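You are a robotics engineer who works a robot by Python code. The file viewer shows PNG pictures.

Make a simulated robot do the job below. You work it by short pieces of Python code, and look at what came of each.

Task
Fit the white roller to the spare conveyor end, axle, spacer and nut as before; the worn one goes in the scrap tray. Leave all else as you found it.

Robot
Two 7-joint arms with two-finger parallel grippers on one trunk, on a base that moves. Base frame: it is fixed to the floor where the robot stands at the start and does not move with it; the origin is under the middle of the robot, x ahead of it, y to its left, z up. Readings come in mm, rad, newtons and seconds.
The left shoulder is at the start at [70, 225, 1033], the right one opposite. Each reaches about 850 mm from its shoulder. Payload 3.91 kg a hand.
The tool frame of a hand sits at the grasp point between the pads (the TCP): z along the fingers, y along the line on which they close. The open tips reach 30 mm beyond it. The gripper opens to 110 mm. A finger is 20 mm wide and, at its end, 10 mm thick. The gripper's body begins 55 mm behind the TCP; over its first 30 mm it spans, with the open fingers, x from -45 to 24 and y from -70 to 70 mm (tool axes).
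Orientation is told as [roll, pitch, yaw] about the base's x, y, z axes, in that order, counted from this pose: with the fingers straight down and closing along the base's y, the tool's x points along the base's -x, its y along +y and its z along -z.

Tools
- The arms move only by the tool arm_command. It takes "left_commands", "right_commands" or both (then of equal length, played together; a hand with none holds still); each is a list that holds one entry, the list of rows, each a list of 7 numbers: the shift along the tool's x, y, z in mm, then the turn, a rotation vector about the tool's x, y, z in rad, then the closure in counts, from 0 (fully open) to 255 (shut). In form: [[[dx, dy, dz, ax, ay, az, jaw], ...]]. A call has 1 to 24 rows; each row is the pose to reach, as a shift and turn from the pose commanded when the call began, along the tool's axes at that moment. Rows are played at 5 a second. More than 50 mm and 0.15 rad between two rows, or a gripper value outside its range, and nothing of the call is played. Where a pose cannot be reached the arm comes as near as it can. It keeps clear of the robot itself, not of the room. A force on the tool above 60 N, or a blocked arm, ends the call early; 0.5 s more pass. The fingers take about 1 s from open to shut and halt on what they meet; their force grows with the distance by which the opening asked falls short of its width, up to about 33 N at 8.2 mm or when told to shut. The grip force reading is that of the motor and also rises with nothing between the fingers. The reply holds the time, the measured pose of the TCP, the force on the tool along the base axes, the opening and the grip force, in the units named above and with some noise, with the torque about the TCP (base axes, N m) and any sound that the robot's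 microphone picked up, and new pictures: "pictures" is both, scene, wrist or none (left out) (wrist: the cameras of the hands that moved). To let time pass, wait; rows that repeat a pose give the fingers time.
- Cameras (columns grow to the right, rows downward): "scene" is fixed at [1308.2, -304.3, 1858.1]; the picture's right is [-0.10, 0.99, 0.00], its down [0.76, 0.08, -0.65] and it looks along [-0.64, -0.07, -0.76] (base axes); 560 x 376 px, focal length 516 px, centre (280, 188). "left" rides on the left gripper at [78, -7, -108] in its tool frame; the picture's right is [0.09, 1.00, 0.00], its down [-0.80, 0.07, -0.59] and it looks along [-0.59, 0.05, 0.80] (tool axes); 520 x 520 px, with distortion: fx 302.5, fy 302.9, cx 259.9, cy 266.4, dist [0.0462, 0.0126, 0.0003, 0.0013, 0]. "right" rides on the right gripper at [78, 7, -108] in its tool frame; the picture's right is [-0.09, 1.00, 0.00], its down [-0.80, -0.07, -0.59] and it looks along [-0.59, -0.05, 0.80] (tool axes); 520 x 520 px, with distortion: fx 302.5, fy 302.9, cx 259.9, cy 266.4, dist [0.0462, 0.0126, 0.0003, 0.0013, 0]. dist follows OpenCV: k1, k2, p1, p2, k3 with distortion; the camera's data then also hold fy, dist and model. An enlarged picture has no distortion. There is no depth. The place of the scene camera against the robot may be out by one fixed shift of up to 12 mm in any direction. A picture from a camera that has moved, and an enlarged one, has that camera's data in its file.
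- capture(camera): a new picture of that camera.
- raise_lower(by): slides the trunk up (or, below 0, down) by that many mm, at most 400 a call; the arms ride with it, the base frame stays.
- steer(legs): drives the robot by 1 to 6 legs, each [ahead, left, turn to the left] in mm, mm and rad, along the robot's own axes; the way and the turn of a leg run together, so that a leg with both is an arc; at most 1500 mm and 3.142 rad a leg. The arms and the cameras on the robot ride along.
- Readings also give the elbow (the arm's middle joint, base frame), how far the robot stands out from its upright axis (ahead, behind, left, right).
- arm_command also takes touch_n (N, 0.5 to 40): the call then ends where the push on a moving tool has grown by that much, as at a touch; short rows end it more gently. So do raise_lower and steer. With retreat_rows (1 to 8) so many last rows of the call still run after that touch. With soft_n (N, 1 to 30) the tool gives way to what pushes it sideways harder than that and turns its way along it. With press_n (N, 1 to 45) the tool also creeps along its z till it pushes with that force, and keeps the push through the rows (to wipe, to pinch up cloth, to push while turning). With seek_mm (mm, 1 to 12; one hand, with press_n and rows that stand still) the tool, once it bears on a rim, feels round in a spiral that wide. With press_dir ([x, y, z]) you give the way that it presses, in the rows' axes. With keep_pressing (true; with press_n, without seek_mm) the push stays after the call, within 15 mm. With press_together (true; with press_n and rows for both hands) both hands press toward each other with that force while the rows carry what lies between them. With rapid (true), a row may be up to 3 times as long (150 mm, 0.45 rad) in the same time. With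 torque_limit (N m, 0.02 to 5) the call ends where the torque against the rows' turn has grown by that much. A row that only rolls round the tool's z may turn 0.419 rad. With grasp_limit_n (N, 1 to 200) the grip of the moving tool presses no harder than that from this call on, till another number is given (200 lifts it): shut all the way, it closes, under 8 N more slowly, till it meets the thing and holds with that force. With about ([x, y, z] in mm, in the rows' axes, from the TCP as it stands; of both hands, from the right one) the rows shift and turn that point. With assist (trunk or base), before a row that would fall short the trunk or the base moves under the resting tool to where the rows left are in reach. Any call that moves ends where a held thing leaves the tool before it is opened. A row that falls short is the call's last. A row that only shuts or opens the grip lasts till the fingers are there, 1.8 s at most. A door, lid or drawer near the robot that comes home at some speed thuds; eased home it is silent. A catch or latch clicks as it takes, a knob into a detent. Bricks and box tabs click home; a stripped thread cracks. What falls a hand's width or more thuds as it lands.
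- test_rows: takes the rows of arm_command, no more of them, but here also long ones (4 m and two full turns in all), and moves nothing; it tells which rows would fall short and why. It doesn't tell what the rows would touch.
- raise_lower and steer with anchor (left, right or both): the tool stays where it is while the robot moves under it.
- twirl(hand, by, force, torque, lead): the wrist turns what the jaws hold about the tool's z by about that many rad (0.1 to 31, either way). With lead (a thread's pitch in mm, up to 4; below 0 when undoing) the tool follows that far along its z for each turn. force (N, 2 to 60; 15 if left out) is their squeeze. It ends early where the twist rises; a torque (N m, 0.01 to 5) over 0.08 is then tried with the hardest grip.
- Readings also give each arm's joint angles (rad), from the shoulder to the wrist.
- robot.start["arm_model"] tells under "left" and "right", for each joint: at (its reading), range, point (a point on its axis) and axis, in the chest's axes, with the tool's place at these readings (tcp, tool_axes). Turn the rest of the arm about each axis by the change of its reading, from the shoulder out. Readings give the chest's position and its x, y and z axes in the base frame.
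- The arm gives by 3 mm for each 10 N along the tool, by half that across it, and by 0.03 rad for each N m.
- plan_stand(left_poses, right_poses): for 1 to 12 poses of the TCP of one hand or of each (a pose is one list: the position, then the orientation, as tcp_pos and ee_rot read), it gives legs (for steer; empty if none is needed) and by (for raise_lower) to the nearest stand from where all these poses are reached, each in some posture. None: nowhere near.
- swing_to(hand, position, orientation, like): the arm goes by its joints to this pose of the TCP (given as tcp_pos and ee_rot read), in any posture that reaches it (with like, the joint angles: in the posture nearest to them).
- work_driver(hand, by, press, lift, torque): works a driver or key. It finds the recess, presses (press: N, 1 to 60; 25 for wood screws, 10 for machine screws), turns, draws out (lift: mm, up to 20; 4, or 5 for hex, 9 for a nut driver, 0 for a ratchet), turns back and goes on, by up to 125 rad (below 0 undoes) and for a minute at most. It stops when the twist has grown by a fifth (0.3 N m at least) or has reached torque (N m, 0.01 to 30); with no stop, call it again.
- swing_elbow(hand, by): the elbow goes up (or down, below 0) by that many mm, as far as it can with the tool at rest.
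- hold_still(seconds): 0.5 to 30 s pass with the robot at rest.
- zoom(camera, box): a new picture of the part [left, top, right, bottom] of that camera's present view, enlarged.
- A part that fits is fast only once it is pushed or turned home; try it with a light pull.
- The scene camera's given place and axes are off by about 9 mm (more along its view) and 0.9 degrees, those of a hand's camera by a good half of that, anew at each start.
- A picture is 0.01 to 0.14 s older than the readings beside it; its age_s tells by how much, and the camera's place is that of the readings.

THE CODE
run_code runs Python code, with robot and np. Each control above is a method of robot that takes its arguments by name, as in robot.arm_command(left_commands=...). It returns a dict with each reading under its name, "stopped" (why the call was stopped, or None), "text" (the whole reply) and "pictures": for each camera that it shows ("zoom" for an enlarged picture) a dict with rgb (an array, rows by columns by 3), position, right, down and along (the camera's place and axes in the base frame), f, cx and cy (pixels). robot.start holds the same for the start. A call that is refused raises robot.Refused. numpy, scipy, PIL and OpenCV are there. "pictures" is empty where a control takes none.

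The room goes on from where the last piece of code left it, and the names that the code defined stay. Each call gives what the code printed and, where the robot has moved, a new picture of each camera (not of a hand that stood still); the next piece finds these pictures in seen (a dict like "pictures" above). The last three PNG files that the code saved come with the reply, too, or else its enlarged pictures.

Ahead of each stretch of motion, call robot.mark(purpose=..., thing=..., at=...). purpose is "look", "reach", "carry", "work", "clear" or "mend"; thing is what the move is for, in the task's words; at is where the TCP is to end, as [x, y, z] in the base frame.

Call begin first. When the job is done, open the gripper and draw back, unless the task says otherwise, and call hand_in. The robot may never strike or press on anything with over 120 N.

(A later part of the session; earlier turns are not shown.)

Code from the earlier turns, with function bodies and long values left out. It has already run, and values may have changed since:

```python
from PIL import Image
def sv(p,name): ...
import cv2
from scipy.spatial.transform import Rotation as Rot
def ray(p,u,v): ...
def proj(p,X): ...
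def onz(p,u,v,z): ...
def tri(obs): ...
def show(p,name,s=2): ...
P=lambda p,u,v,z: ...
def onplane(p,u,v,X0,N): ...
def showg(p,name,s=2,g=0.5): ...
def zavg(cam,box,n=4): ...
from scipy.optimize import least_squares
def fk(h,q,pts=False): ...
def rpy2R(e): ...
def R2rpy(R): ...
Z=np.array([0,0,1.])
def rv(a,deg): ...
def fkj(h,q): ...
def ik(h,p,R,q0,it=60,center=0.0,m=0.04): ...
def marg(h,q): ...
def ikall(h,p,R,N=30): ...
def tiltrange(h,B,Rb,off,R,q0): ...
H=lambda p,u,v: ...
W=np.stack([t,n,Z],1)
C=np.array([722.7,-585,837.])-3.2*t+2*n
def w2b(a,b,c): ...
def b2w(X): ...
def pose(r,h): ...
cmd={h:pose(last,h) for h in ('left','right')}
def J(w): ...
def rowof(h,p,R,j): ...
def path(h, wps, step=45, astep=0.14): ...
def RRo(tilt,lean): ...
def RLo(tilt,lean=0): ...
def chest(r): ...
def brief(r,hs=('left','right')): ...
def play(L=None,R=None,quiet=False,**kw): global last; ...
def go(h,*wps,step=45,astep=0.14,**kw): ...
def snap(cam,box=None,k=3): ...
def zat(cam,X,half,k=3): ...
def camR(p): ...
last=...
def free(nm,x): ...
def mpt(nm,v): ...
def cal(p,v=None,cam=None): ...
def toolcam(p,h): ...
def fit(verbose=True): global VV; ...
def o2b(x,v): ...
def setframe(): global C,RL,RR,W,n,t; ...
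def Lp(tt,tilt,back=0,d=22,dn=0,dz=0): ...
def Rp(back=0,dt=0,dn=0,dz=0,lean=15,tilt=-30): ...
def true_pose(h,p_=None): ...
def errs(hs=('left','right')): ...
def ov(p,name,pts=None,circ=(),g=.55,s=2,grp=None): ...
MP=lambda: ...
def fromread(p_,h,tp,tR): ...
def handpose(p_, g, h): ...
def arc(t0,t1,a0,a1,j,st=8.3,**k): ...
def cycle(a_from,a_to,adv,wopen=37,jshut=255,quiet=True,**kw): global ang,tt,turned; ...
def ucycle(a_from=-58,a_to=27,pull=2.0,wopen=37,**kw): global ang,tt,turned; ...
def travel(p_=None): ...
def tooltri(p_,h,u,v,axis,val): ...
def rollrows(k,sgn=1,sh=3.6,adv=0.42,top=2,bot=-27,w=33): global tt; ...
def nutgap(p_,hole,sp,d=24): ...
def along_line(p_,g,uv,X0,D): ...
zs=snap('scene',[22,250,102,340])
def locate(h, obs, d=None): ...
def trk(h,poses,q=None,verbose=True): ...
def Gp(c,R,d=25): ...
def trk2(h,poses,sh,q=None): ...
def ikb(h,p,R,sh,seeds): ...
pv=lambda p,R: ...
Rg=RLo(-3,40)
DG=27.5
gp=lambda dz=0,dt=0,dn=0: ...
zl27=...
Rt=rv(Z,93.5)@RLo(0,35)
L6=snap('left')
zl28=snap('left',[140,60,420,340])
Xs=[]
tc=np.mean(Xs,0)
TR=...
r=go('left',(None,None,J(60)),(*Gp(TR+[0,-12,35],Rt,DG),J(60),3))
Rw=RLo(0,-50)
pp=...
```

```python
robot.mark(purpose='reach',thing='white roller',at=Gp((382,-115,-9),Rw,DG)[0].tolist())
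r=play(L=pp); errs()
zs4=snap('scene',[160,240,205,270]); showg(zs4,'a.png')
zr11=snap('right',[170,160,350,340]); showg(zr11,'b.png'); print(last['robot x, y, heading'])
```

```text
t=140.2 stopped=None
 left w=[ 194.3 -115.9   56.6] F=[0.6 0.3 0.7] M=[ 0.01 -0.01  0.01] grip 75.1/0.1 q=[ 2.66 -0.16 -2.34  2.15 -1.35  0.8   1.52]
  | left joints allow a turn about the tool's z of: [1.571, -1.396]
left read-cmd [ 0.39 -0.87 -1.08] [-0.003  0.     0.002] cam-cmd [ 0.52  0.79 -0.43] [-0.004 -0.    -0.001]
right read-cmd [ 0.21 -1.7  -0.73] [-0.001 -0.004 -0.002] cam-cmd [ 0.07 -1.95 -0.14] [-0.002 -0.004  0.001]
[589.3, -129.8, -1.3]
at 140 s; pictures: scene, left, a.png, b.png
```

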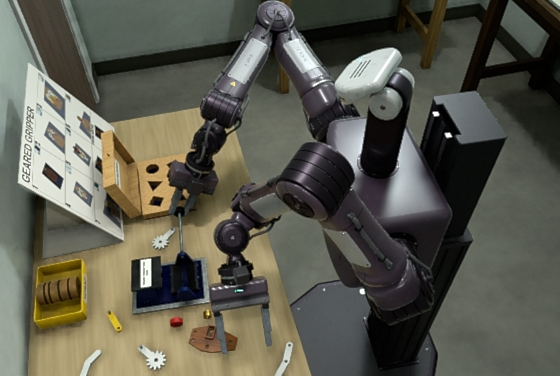

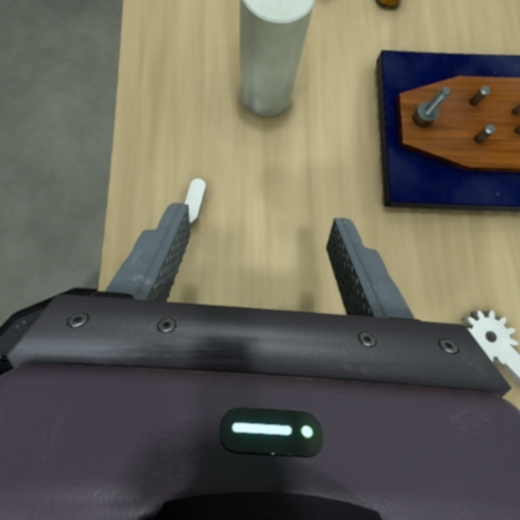

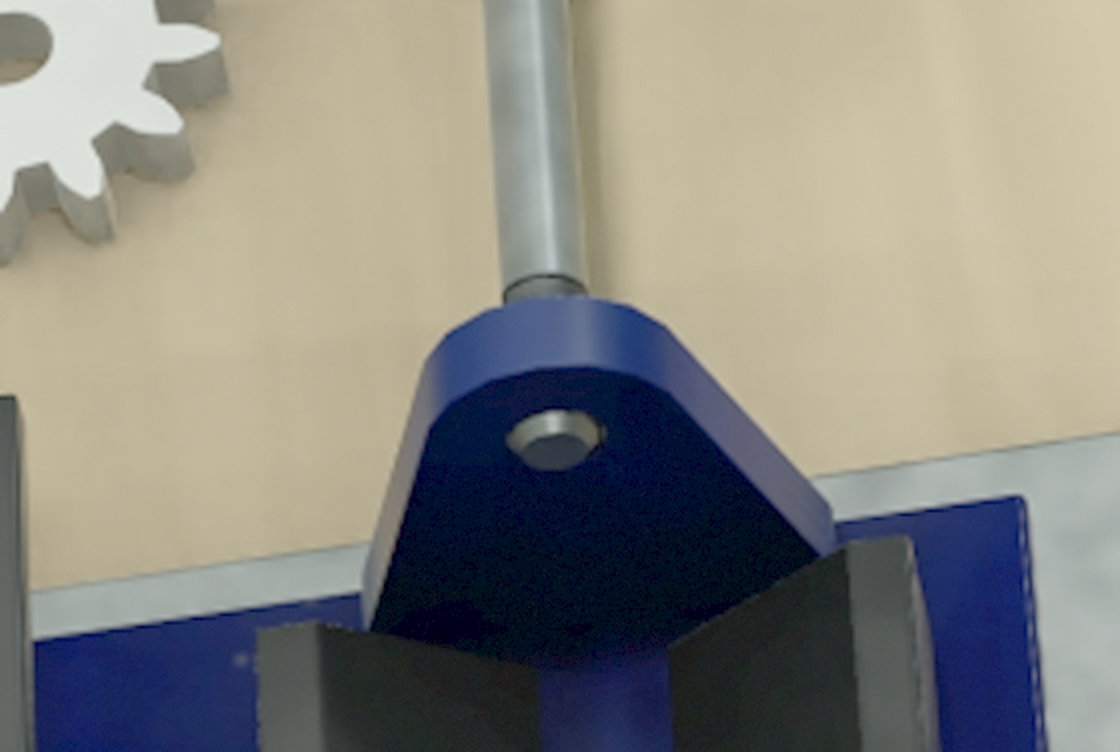

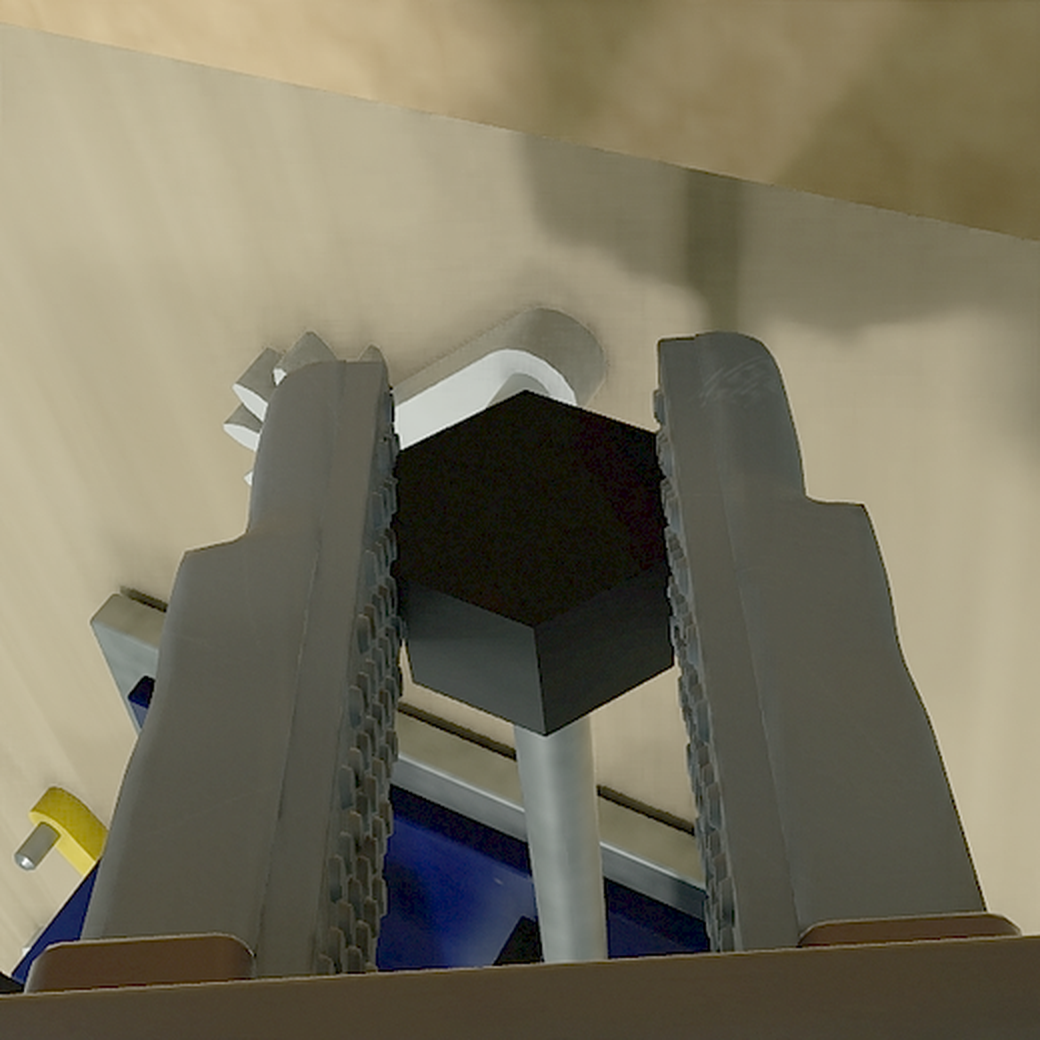

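```python
L7=snap('left'); zl29=snap('left',[200,0,340,140])
print(b2w(onz(cal(L7),266,116,C[2]-46.3)))
rb=pose(last,'right')
last=robot.steer(legs=[[0,105,0]],anchor='right'); brief(last); print(last['robot x, y, heading'])
def resync(h):
    m=pose(last,h); c=true_pose(h); cmd[h]=((m[0]+c[0])/2,Rot.from_matrix([m[1],c[1]]).mean().as_matrix())
resync('left'); errs()
zs5=snap('scene',[160,240,205,270]); showg(zs5,'a.png')
L8=snap('left'); zl30=zat('left',w2b(382,-115,0),90); showg(zl30,'b.png',g=1); showg(zl29,'c.png',g=1)
```

```text
[ 356.554 -111.499  -46.3  ]
t=143.0 stopped=None
 left w=[ 300.3 -115.1   57.4] F=[-0.6  0.   0.5] M=[-0.04  0.01  0.04] grip 75.1/0.1 q=[ 2.66 -0.16 -2.34  2.15 -1.35  0.8   1.52]
 right w=[-187.9  -10.2   15.8] F=[ 0.3 -0.1 -0.1] M=[-0.01  0.03 -0.02] grip 23.1/33.1 q=[-0.47  1.61  0.65  2.23 -1.13  0.01  0.65]
[693.9, -97.4, -1.298]
left read-cmd [ 0.41 -0.27 -0.02] [-0.     0.     0.002] cam-cmd [-0.41  0.27  0.02] [ 0.    -0.    -0.002]
right read-cmd [ 0.07 -0.8  -0.13] [-0.003 -0.005 -0.002] cam-cmd [ 1.69 -2.51 -0.51] [-0.001 -0.005  0.001]
at 143 s; pictures: scene, left, a.png, b.png, c.png
```

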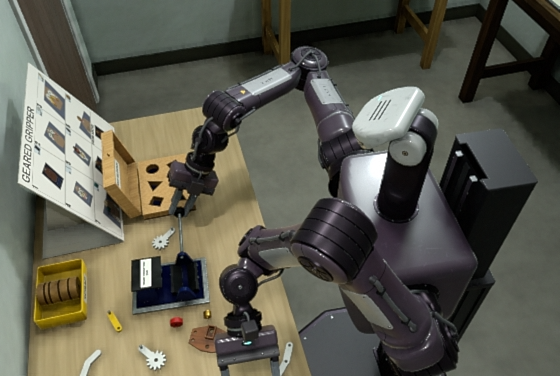

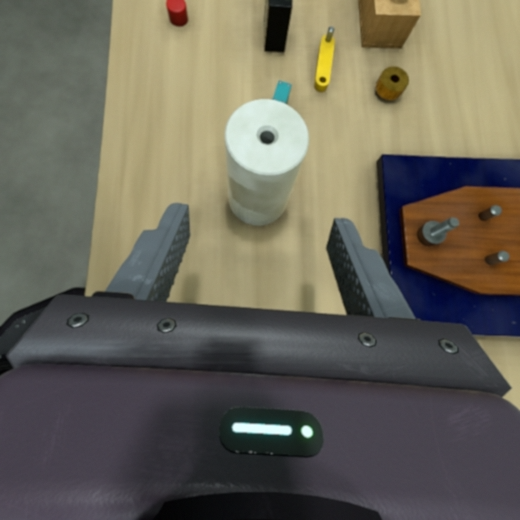

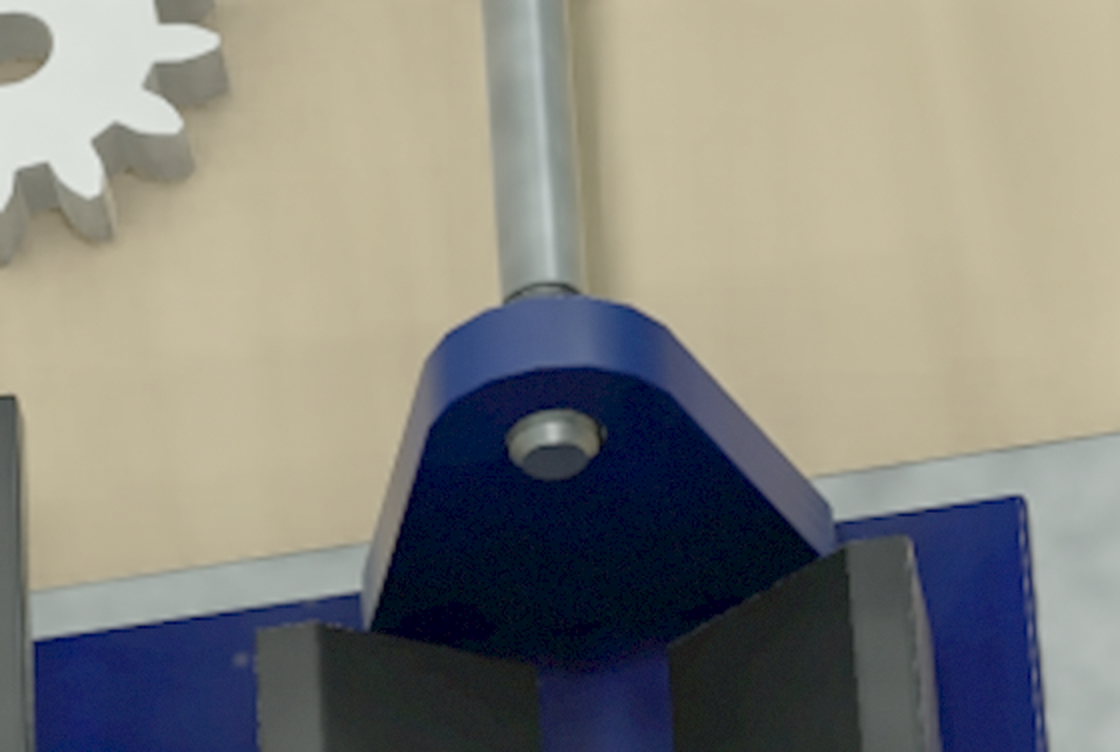

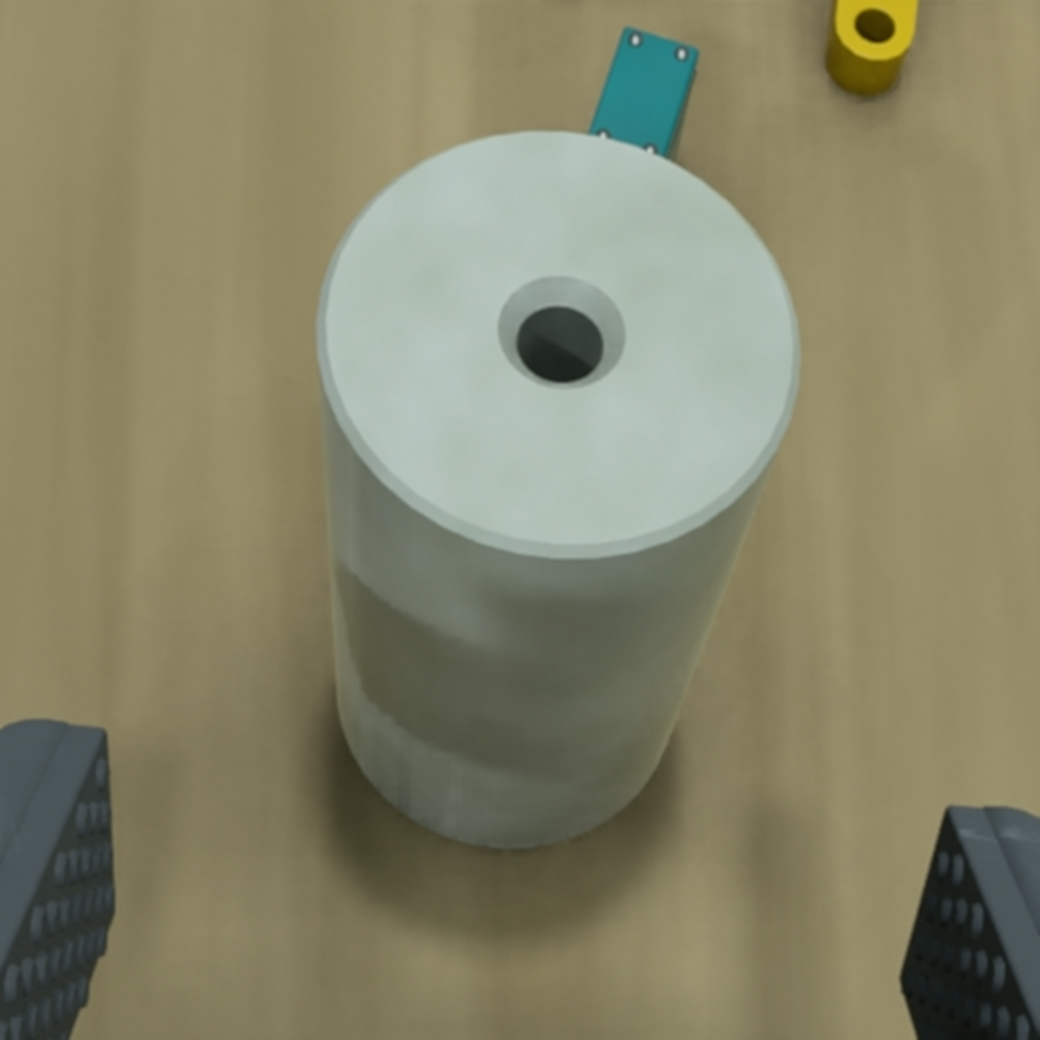

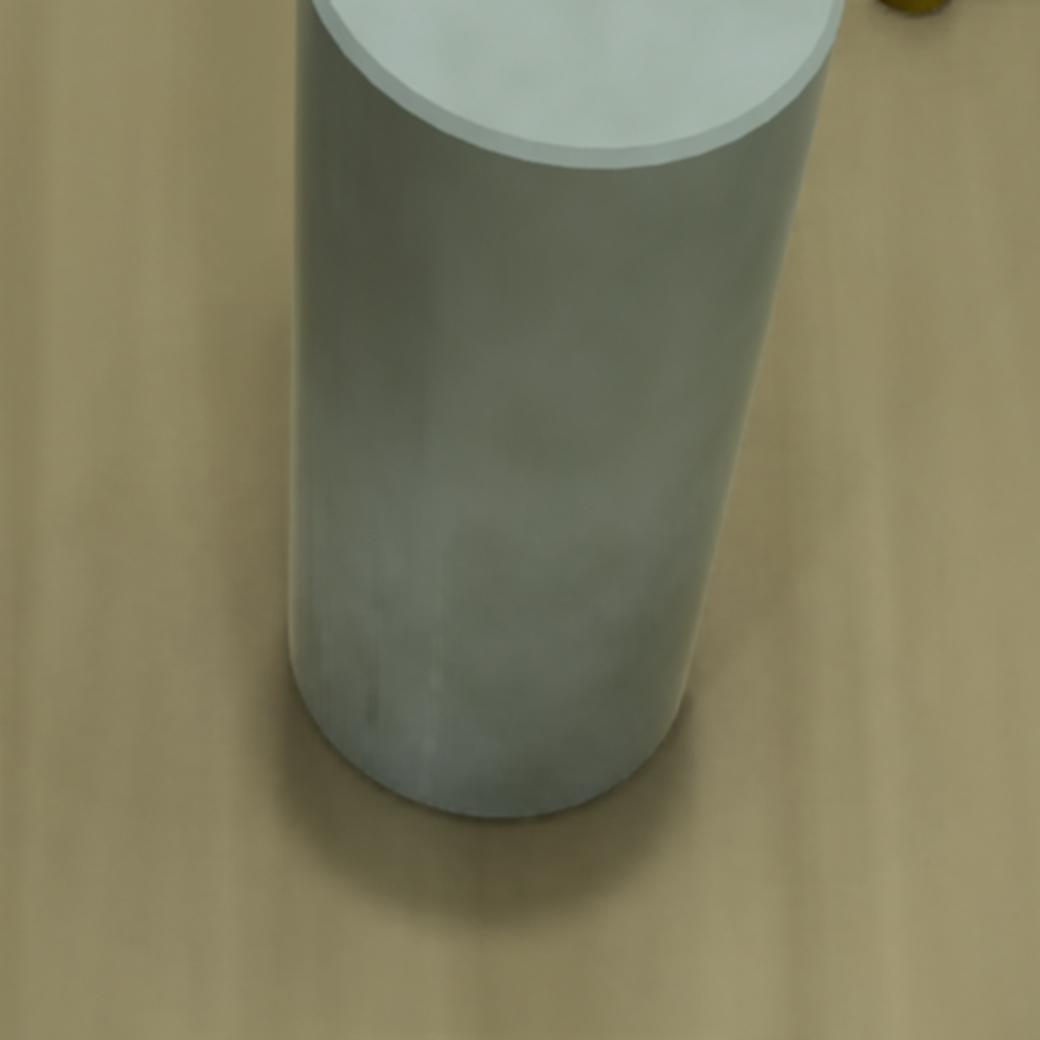

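```python
def camat(p_,h,hp):
    tc=cal(toolcam(p_,h)); q=dict(tc); q['position']=hp[0]+hp[1]@tc['position']; q['right'],q['down'],q['along']=(hp[1]@camR(tc)).T; return q
q=camat(zl30,'left',cmd['left'])
def circfit(q,pts,r_,z0):
    def f(x): return [np.linalg.norm((P(q,u,v,x[2])-x)[:2])-r_ for u,v in pts]
    s=least_squares(f,w2b(382,-113,z0)); return b2w(s.x),s.fun.round(2)
print(circfit(q,[(317,330),(801,352),(570,559),(400,497),(740,497)],25,35))
top=b2w(P(q,562,332,C[2]+35.7)); print(top, b2w(P(q,510,849,C[2]-45.5)))
wc=np.array([top[0],top[1],35.7-41-4.5])
pp=path('left',[(*Gp(wc+[-25,0,20],Rw,DG),J(66),2),(*Gp(wc,Rw,DG),J(66),3)])
print(robot.test_rows(left_commands=[[rowof('left',*x) for x in pp]])['text'],trk('left',pp))
```

```text
(array([ 380.611, -114.293,   36.157]), array([ 0.02, -0.02,  0.01, -0.03,  0.02]))
[ 381.74  -114.278   35.7  ] [ 356.057 -112.142  -45.5  ]
every row is in reach (array([ 2.47, -0.02, -2.46,  2.22, -1.36,  0.54,  1.58]), np.float64(0.0), np.float64(0.0))
at 143 s; pictures: scene
```

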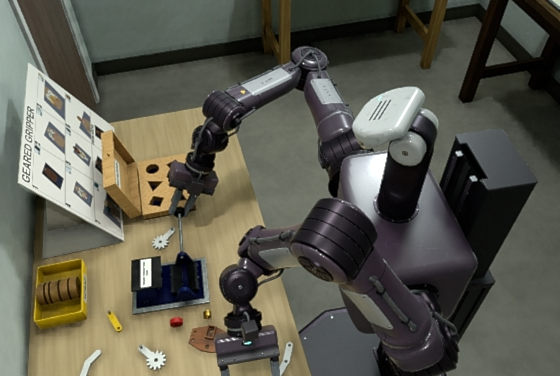

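```python
wc=np.array([381.4,-114.3,36.2-41-4.5])
r=go('left',(*Gp(wc+[-25,0,20],Rw,DG),J(64),2),(*Gp(wc,Rw,DG),J(64),3),(None,None,None,1))
zl31=snap('left',[140,60,420,340]); showg(zl31,'a.png',g=.8); errs()
```

```text
t=144.6 stopped=None
 left w=[ 361.2 -114.3    7.1] F=[-0.6  0.9  0.8] M=[-0.    0.01  0.05] grip 64.1/0.0 q=[ 2.53 -0.08 -2.5   2.25 -1.26  0.57  1.61]
  | left joints allow a turn about the tool's z of: [4.538, -1.396]
left read-cmd [ 0.83  0.02 -1.28] [-0.003  0.001  0.   ] cam-cmd [-0.03  0.2  -2.34] [-0.004  0.002 -0.   ]
right read-cmd [-0.19 -0.98 -0.33] [-0.003 -0.002 -0.002] cam-cmd [ 1.4  -2.71 -0.7 ] [-0.001 -0.004  0.001]
at 145 s; pictures: scene, left, a.png
```

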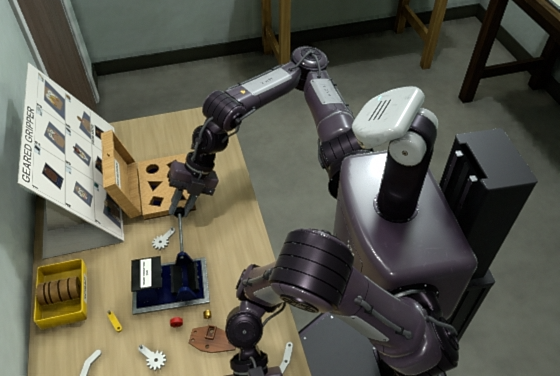

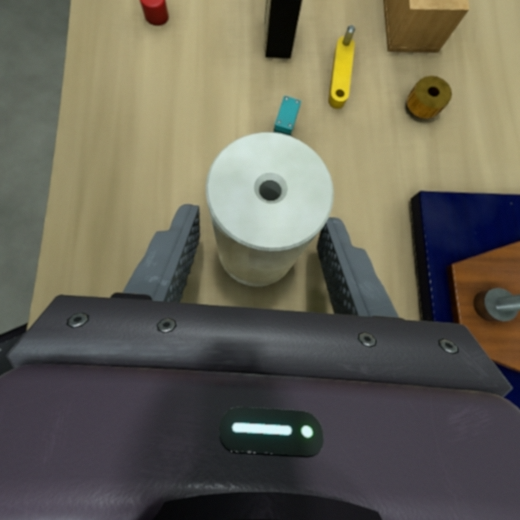

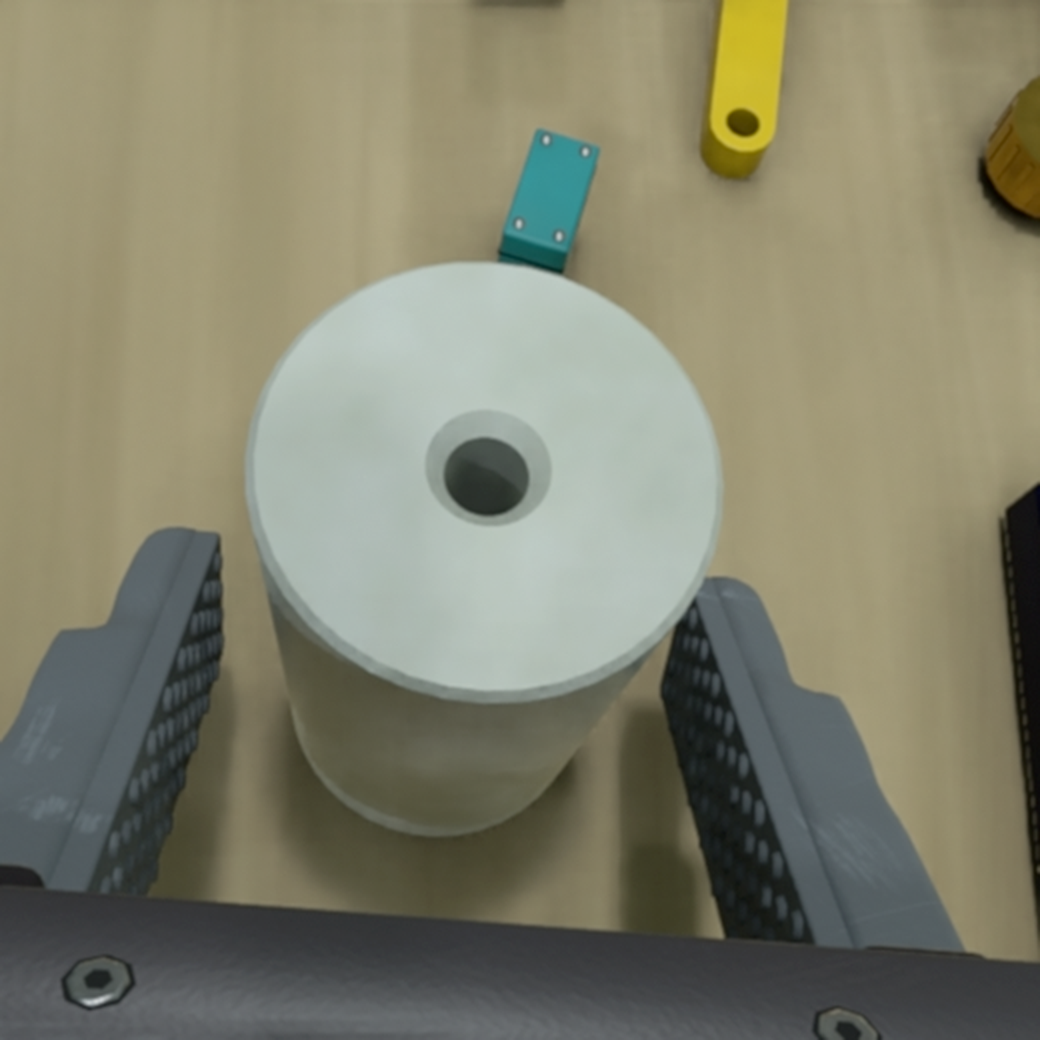

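```python
r=go('left',(*Gp(wc+[0.4,0.3,0],Rw,DG),255),(None,None,255,2))
robot.mark(purpose='carry',thing='white roller',at=gp()[0].tolist())
pl=path('left',[(*Gp(wc+[-5,0,30],Rw,DG),255,2),(*Gp((330,-108,55),RLo(0,-42),DG),255),(*gp(58,25,-12),255),(*gp(43,0,-1),255,3),(None,None,None,1)])
pr=path('right',[(*Rp(dt=-122.3,dn=-0.2),255,6)])
print(len(pl),robot.test_rows(left_commands=[[rowof('left',*x) for x in pl]])['text'])
if 47<r['left_grip_width']<51:
    r=play(L=pl,R=pr); errs()
    zl32=snap('left',[140,0,520,260]); ov(zl32,'a.png',MP()); zl33=snap('left',[140,60,420,340]); showg(zl33,'b.png',g=.7)
    zs6=snap('scene',[160,240,205,270]); showg(zs6,'c.png')
```

```text
t=146.0 stopped=None
 left w=[ 361.4 -114.8    7.5] F=[ 0.6 -0.3  1.6] M=[ 0.   -0.05  0.01] grip 49.4/32.6 q=[ 2.53 -0.08 -2.5   2.24 -1.26  0.57  1.6 ]
  | left joints allow a turn about the tool's z of: [4.538, -1.396]
19 every row is in reach
t=150.9 stopped=None
 left w=[14.  -3.8 64.1] F=[ 0.2  1.4 -1. ] M=[-0.01  0.02 -0.02] grip 49.4/33.3 q=[ 2.12  0.44 -1.98  1.84 -0.51  0.41  1.68]
 right w=[-188.6  -11.6   17.4] F=[ 0.7  0.4 -0.2] M=[-0.02 -0.07  0.01] grip 23.1/33.0 q=[-0.46  1.59  0.66  2.23 -1.15  0.01  0.64]
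  | left joints allow a turn about the tool's z of: [5.061, -1.571]
  | right joints allow a turn about the tool's z of: [2.269, -3.491]
left read-cmd [-0.53 -1.54 -0.42] [ 0.003 -0.004  0.004] cam-cmd [ 1.64  0.72 -0.5 ] [ 0.004 -0.001  0.003]
right read-cmd [ 3.1  -2.16  1.47] [-0.002 -0.006 -0.001] cam-cmd [ 1.78 -2.59  1.54] [-0.001 -0.004  0.001]
at 151 s; pictures: scene, right, left, a.png, b.png, c.png
```

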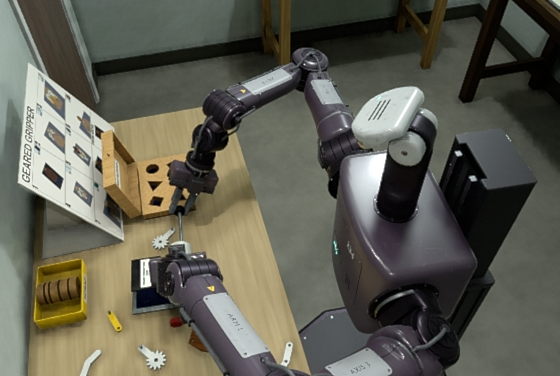

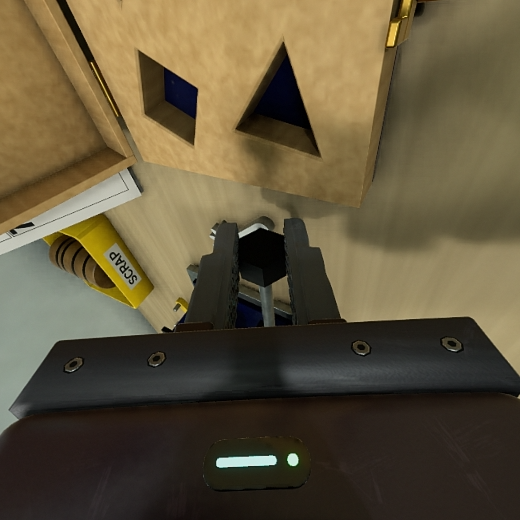

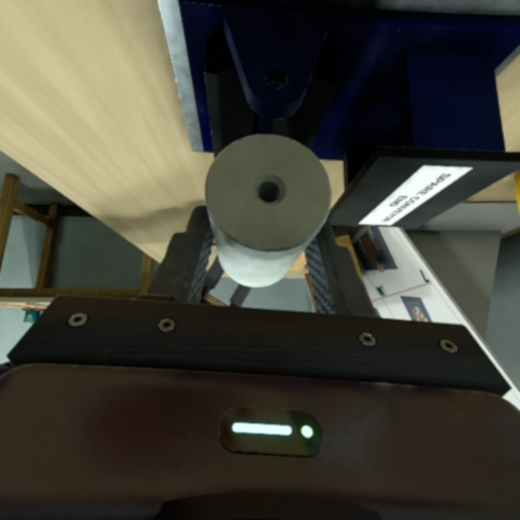

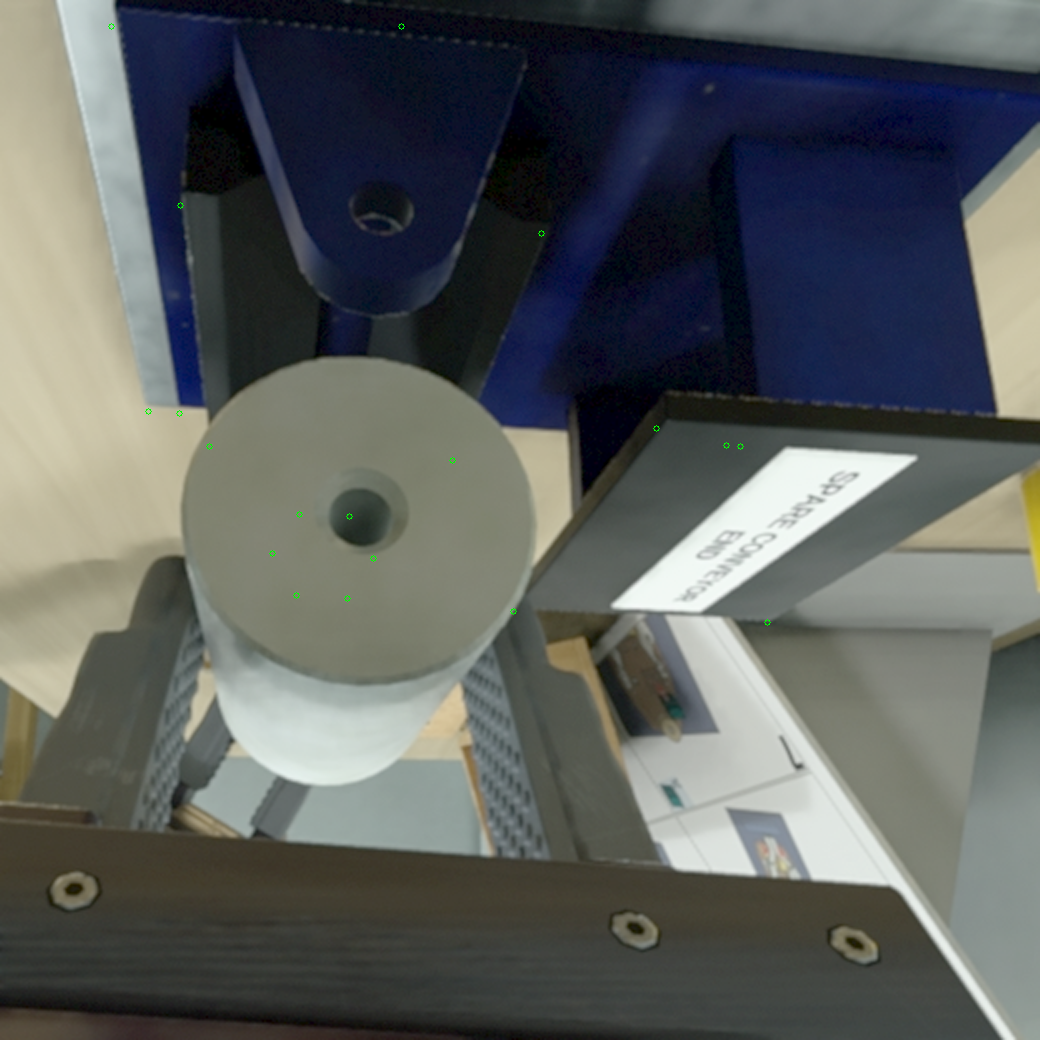

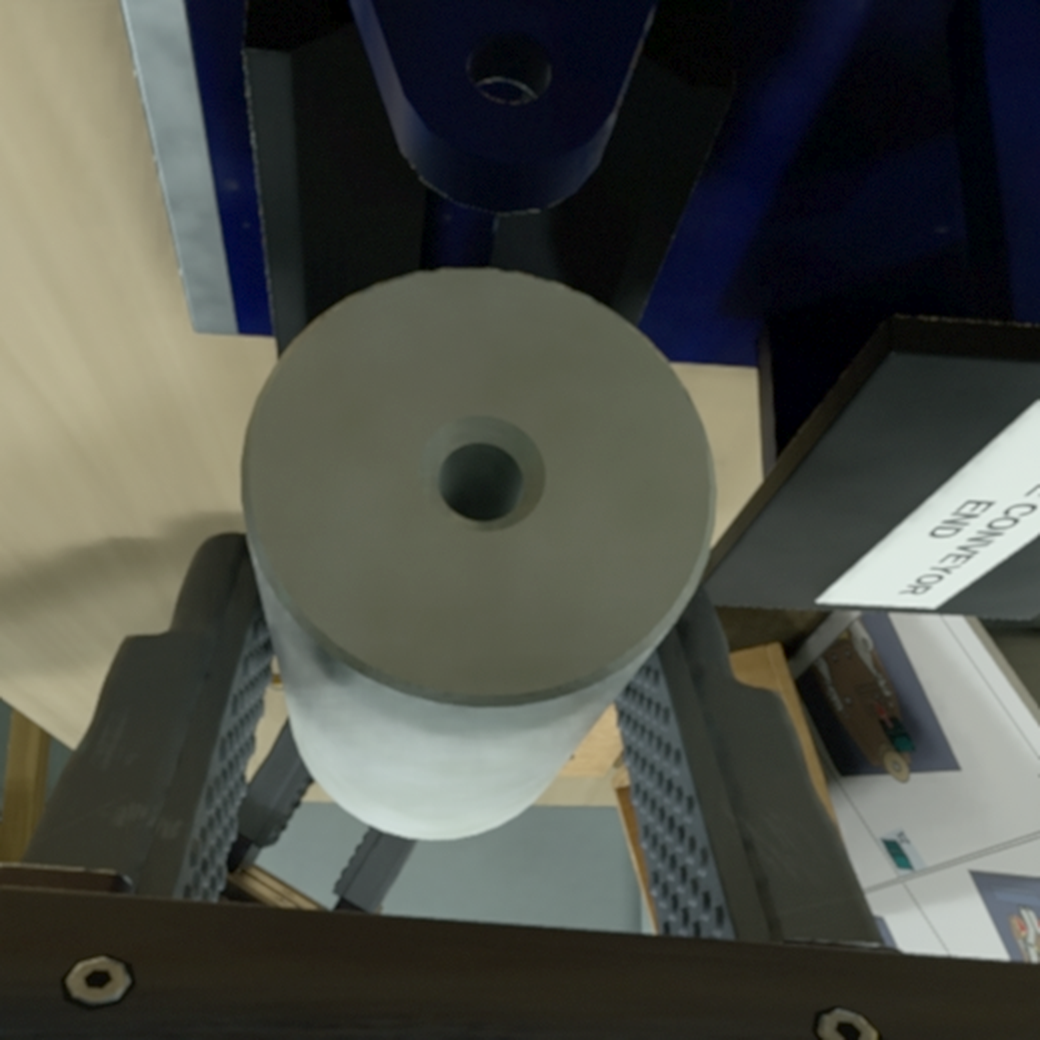

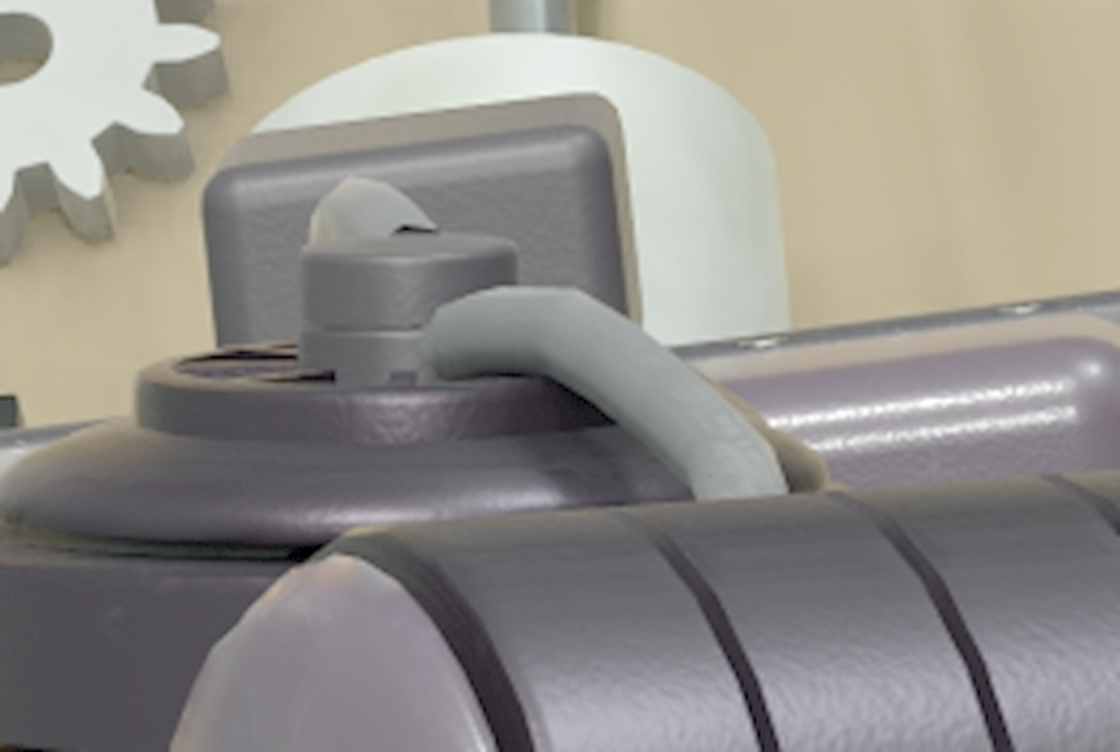

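```python
import os,glob
fs=sorted(glob.glob('*')); print([f for f in fs if 'zoom' not in f][-40:])
ref=locate('left',[(zl27,{'B+n':(108,139),'R+n':(209,378),'R+f':(739,410),'T+n':(909,722),(50,0,0):(491,441)})],d=Rg)
now=locate('left',[(zl32,{'B+n':(116,9),'S-n':(144,405),'B-n':(178,406),'R+n':(183,192),'T+n':(666,419),'T-f':(771,616),(50,0,0):(382,210)}),(zl33,{'S-n':(194,333),'B-n':(237,335),'R+n':(244,49),'T+n':(892,350),(50,0,0):(509,70)})])
print(b2w(cmd['left'][0]),b2w(cmd['left'][0])-now[0],ref[0]-now[0]); print(W.T@Rot.from_matrix(now[2]@ref[2].T).as_rotvec())
zr12=snap('right',[170,160,350,340]); showg(zr12,'a.png')
```

```text
['a.png', 'b.png', 'c.png', 'now.json', 'pics', 'printed.txt']
left tcp in conveyor [14.06 -0.98 20.54] yaw -0.0115 res [-0.22  0.16  0.12  0.04 -0.12 -0.07 -0.06  0.17  0.31 -0.33] sd [0.236 0.115 0.164 0.005]
left tcp in conveyor [14.32 -2.53 64.35] yaw -0.0096 res [-0.38  0.07  0.62  0.02 -0.07  0.21  0.12  0.32  0.12  0.19 -0.37  0.46 -0.01 -0.77  0.11 -0.18 -0.03 -0.12  0.1   0.1  -0.22  0.29  0.09 -0.58] sd [0.135 0.091 0.126 0.002]
[14.507 -2.262 64.519] [0.183 0.265 0.164] [ -0.269   1.548 -43.814]
[-0.002 -0.004  0.001]
at 151 s; pictures: a.png
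```

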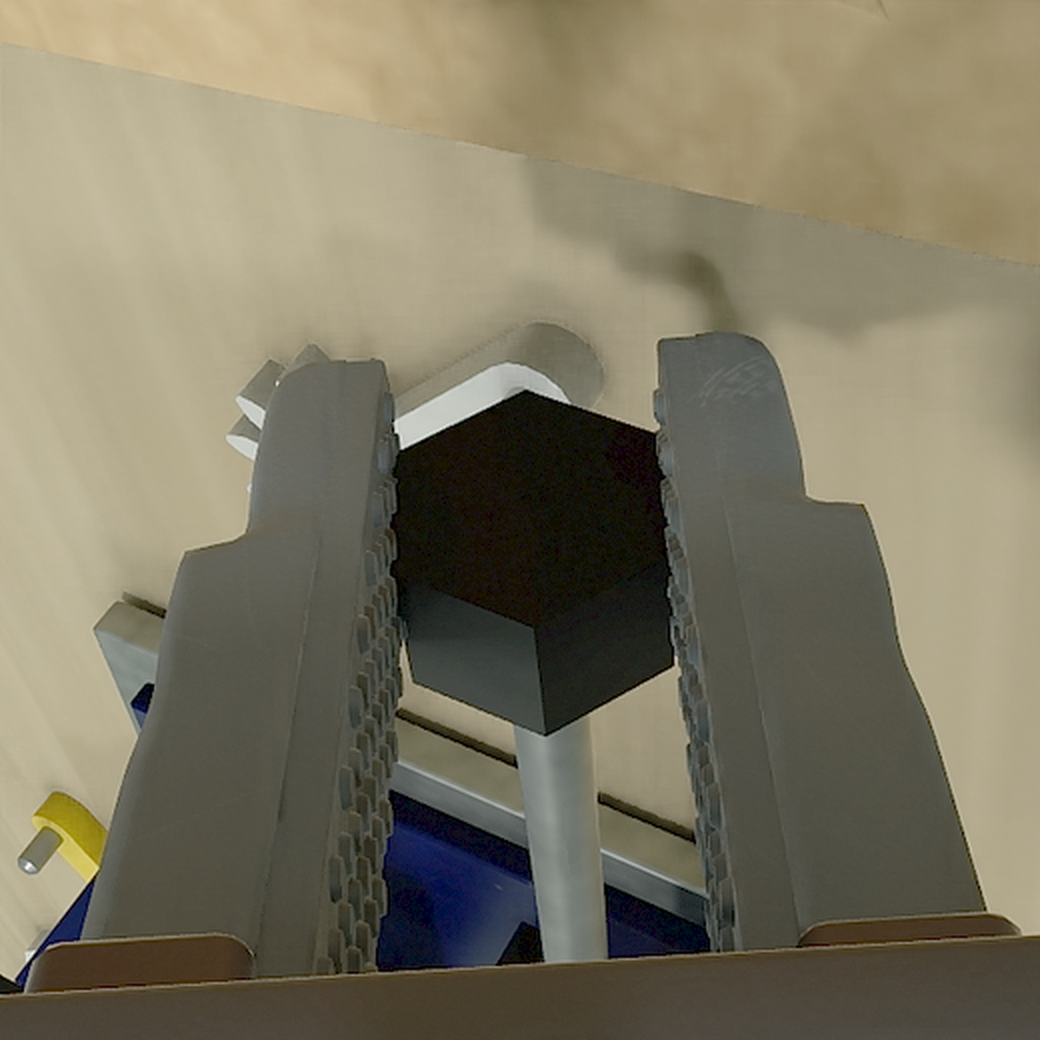

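```python
cmd['left']=(C+W@now[0],cmd['left'][1])   # left commands now in conveyor coordinates
Rg2=rv(Z,-0.35)@Rg
def hp(dz): return w2b(14.5,-0.9,20.54+dz),Rg2
r=go('left',(*hp(36),255,2),(*hp(6),255,4),(*hp(0),255,3),touch_n=4); brief(r,('right',))
zl34=snap('left',[140,60,420,340]); showg(zl34,'a.png',g=.55)
```

```text
resync left 36.6 0.005
t=152.1 stopped=stopped in row 3 (left hand): the force on the tool changed by as much as was asked; the commanded pose now lies on the row's line, as far along as the tool got
 left w=[15.  -1.8 57.1] F=[-0.   0.5 -1.5] M=[ 0.01  0.01 -0.01] grip 49.4/33.1 q=[ 2.1   0.43 -1.98  1.83 -0.51  0.41  1.66]
  | left joints allow a turn about the tool's z of: [5.061, -1.571]
  | stopped in row 3 (left hand): the force on the tool changed by as much as was asked; the commanded pose now lies on the row's line, as far along as the tool got
t=152.1 stopped=stopped in row 3 (left hand): the force on the tool changed by as much as was asked; the commanded pose now lies on the row's line, as far along as the tool got
 right w=[-188.5  -11.5   17.4] F=[ 0.1 -0.3  0.2] M=[ 0.02 -0.03 -0.01] grip 23.1/32.5 q=[-0.46  1.59  0.66  2.23 -1.15  0.01  0.64]
  | left joints allow a turn about the tool's z of: [5.061, -1.571]
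  | stopped in row 3 (left hand): the force on the tool changed by as much as was asked; the commanded pose now lies on the row's line, as far along as the tool got
at 152 s; pictures: scene, left, a.png
```

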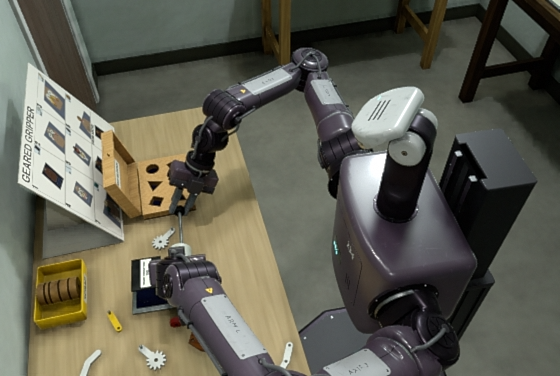

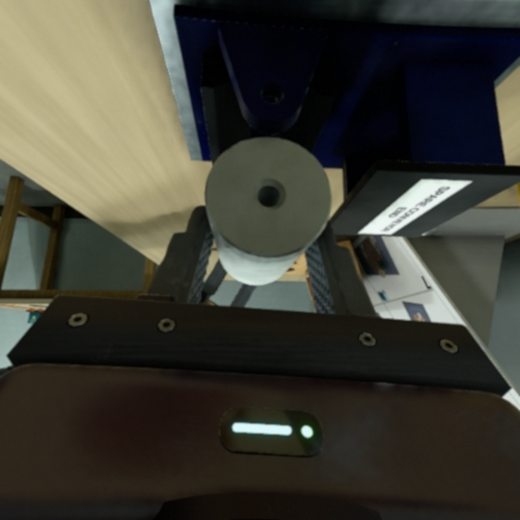

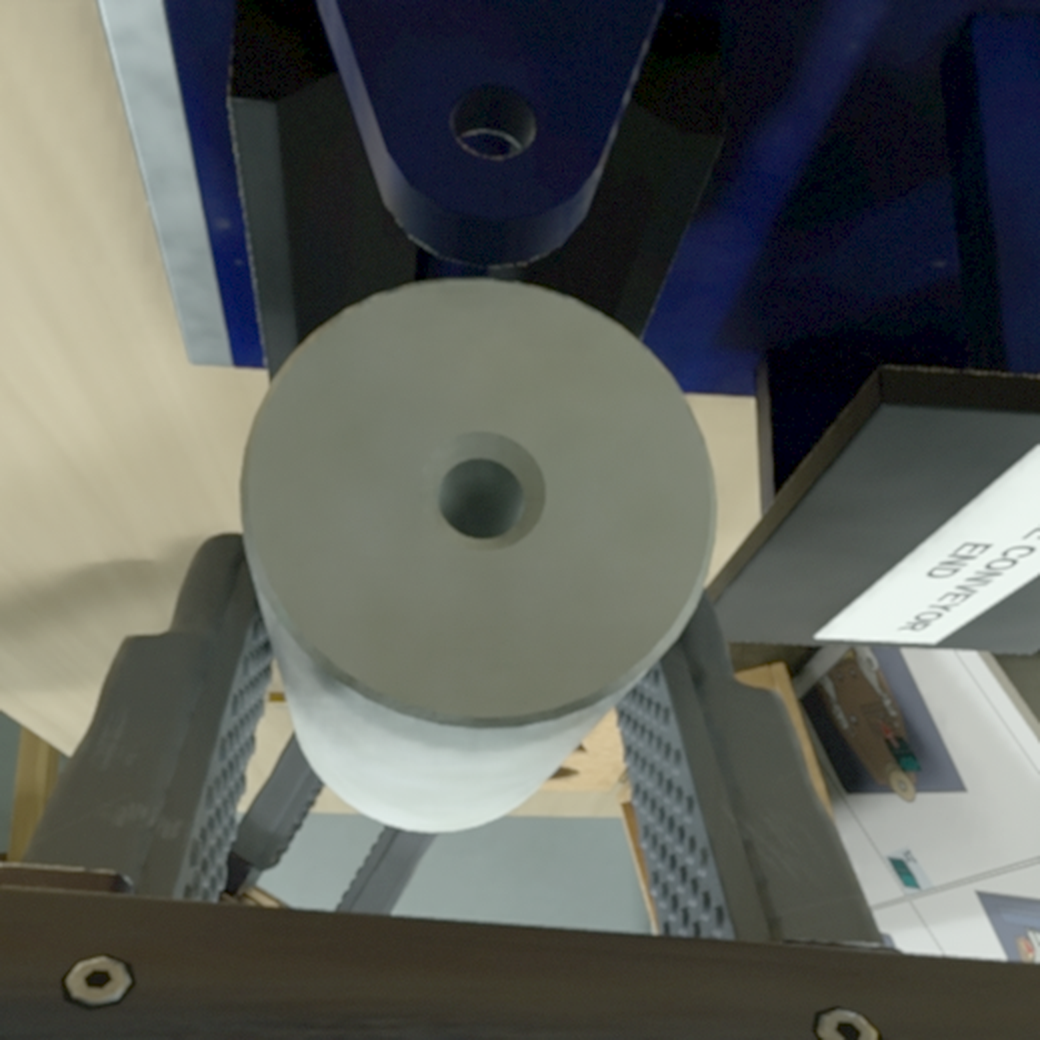

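```python
from scipy.ndimage import map_coordinates, gaussian_filter
def edgesnap(p_,uv,nrm,rg=5):
    a=gaussian_filter(np.sqrt(p_['rgb'].astype(float)),(0.7,0.7,0)); s=np.arange(-rg,rg+.01,.1); out=[]
    for x,m in zip(uv,nrm):
        pts=x+s[:,None]*m; pr=np.stack([map_coordinates(a[...,c],[pts[:,1]-.5,pts[:,0]-.5],order=3,prefilter=False) for c in range(3)],1)
        g=np.linalg.norm(np.gradient(pr,axis=0),axis=1); out.append(pts[np.argmax(g)])
    return np.array(out)
def rollerfit(p_,x0,Lr=80.4,name=None,near=None,far=None):
    q=cal(toolcam(p_,'left'))
    near=np.radians(np.arange(-100,101,8)) if near is None else np.radians(near); far=np.radians(np.arange(125,236,8)) if far is None else np.radians(far)
    def pts(x,e=0):
        ax=np.array([np.cos(x[3])*np.cos(x[4]),np.sin(x[4]),-np.sin(x[3])*np.cos(x[4])]); dn_=np.array([np.sin(x[3]),0,np.cos(x[3])]); sd_=np.cross(dn_,ax)
        return np.vstack([x[:3]+s*ax*Lr/2+(25+e)*(np.cos(an)[:,None]*dn_+np.sin(an)[:,None]*sd_) for s,an in ((1,near),(-1,far))])
    x=np.array(x0,float)
    for rg in (7,3,2):
        uv=proj(q,pts(x)); m=proj(q,pts(x,1))-uv; m/=np.linalg.norm(m,axis=1)[:,None]; e=edgesnap(p_,uv,m,rg)
        s=least_squares(lambda x:((proj(q,pts(x))-e)*m).sum(1),x,loss='soft_l1',f_scale=.3,x_scale=[1,1,1,.01,.01]); x=s.x
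    if name:
        a=cv2.resize((255*(p_['rgb']/255.)**.6).astype(np.uint8),None,fx=2,fy=2)
        for u,v in proj(q,pts(x))*2: cv2.circle(a,(int(u),int(v)),2,(255,0,0),-1)
        Image.fromarray(a).save(name)
    print('roller in tool',x[:3].round(2),np.degrees(x[3:]).round(2),'rms',np.sqrt((s.fun**2).mean()).round(2)); return x
x0=[3.4,0,24.6,np.radians(40),0]
xw=rollerfit(zl28,x0); xa=rollerfit(zl33,x0); xb=rollerfit(zl34,[3.4,0,24.6,np.radians(42.5),0],name='a.png')
now2=locate('left',[(zl34,{'S-n':(188,363),'B-n':(233,366),'R+n':(228,97),'T+n':(882,403),(50,0,0):(493,123)})])
def rinfo(x,lp):
    ax=np.array([np.cos(x[3])*np.cos(x[4]),np.sin(x[4]),-np.sin(x[3])*np.cos(x[4])]); c=lp[0]+W.T@lp[2]@x[:3]; a=W.T@lp[2]@ax; print('centre',c.round(2),'axis',a.round(4)); return c,a
rinfo(xw,ref); rinfo(xa,now); rinfo(xb,now2)
```

```text
roller in tool [ 3.47 -0.01 24.54] [40.04  0.27] rms 0.16
roller in tool [ 3.43 -0.02 24.08] [39.4   0.03] rms 0.41
roller in tool [ 3.26 -0.02 23.96] [41.86  0.22] rms 0.3
left tcp in conveyor [14.42 -0.82 57.72] yaw -0.0135 res [ 0.31  0.1  -0.39  0.18  0.19  0.12 -0.19  0.21  0.06 -0.58] sd [0.307 0.127 0.25  0.002]
centre [ 0.94  0.25 -0.46] axis [ 1.    -0.007  0.001]
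centre [ 1.41 -1.27 43.78] axis [ 1.    -0.012 -0.015]
centre [ 1.51  0.24 37.3 ] axis [ 1.    -0.003  0.032]
at 152 s; pictures: a.png
```

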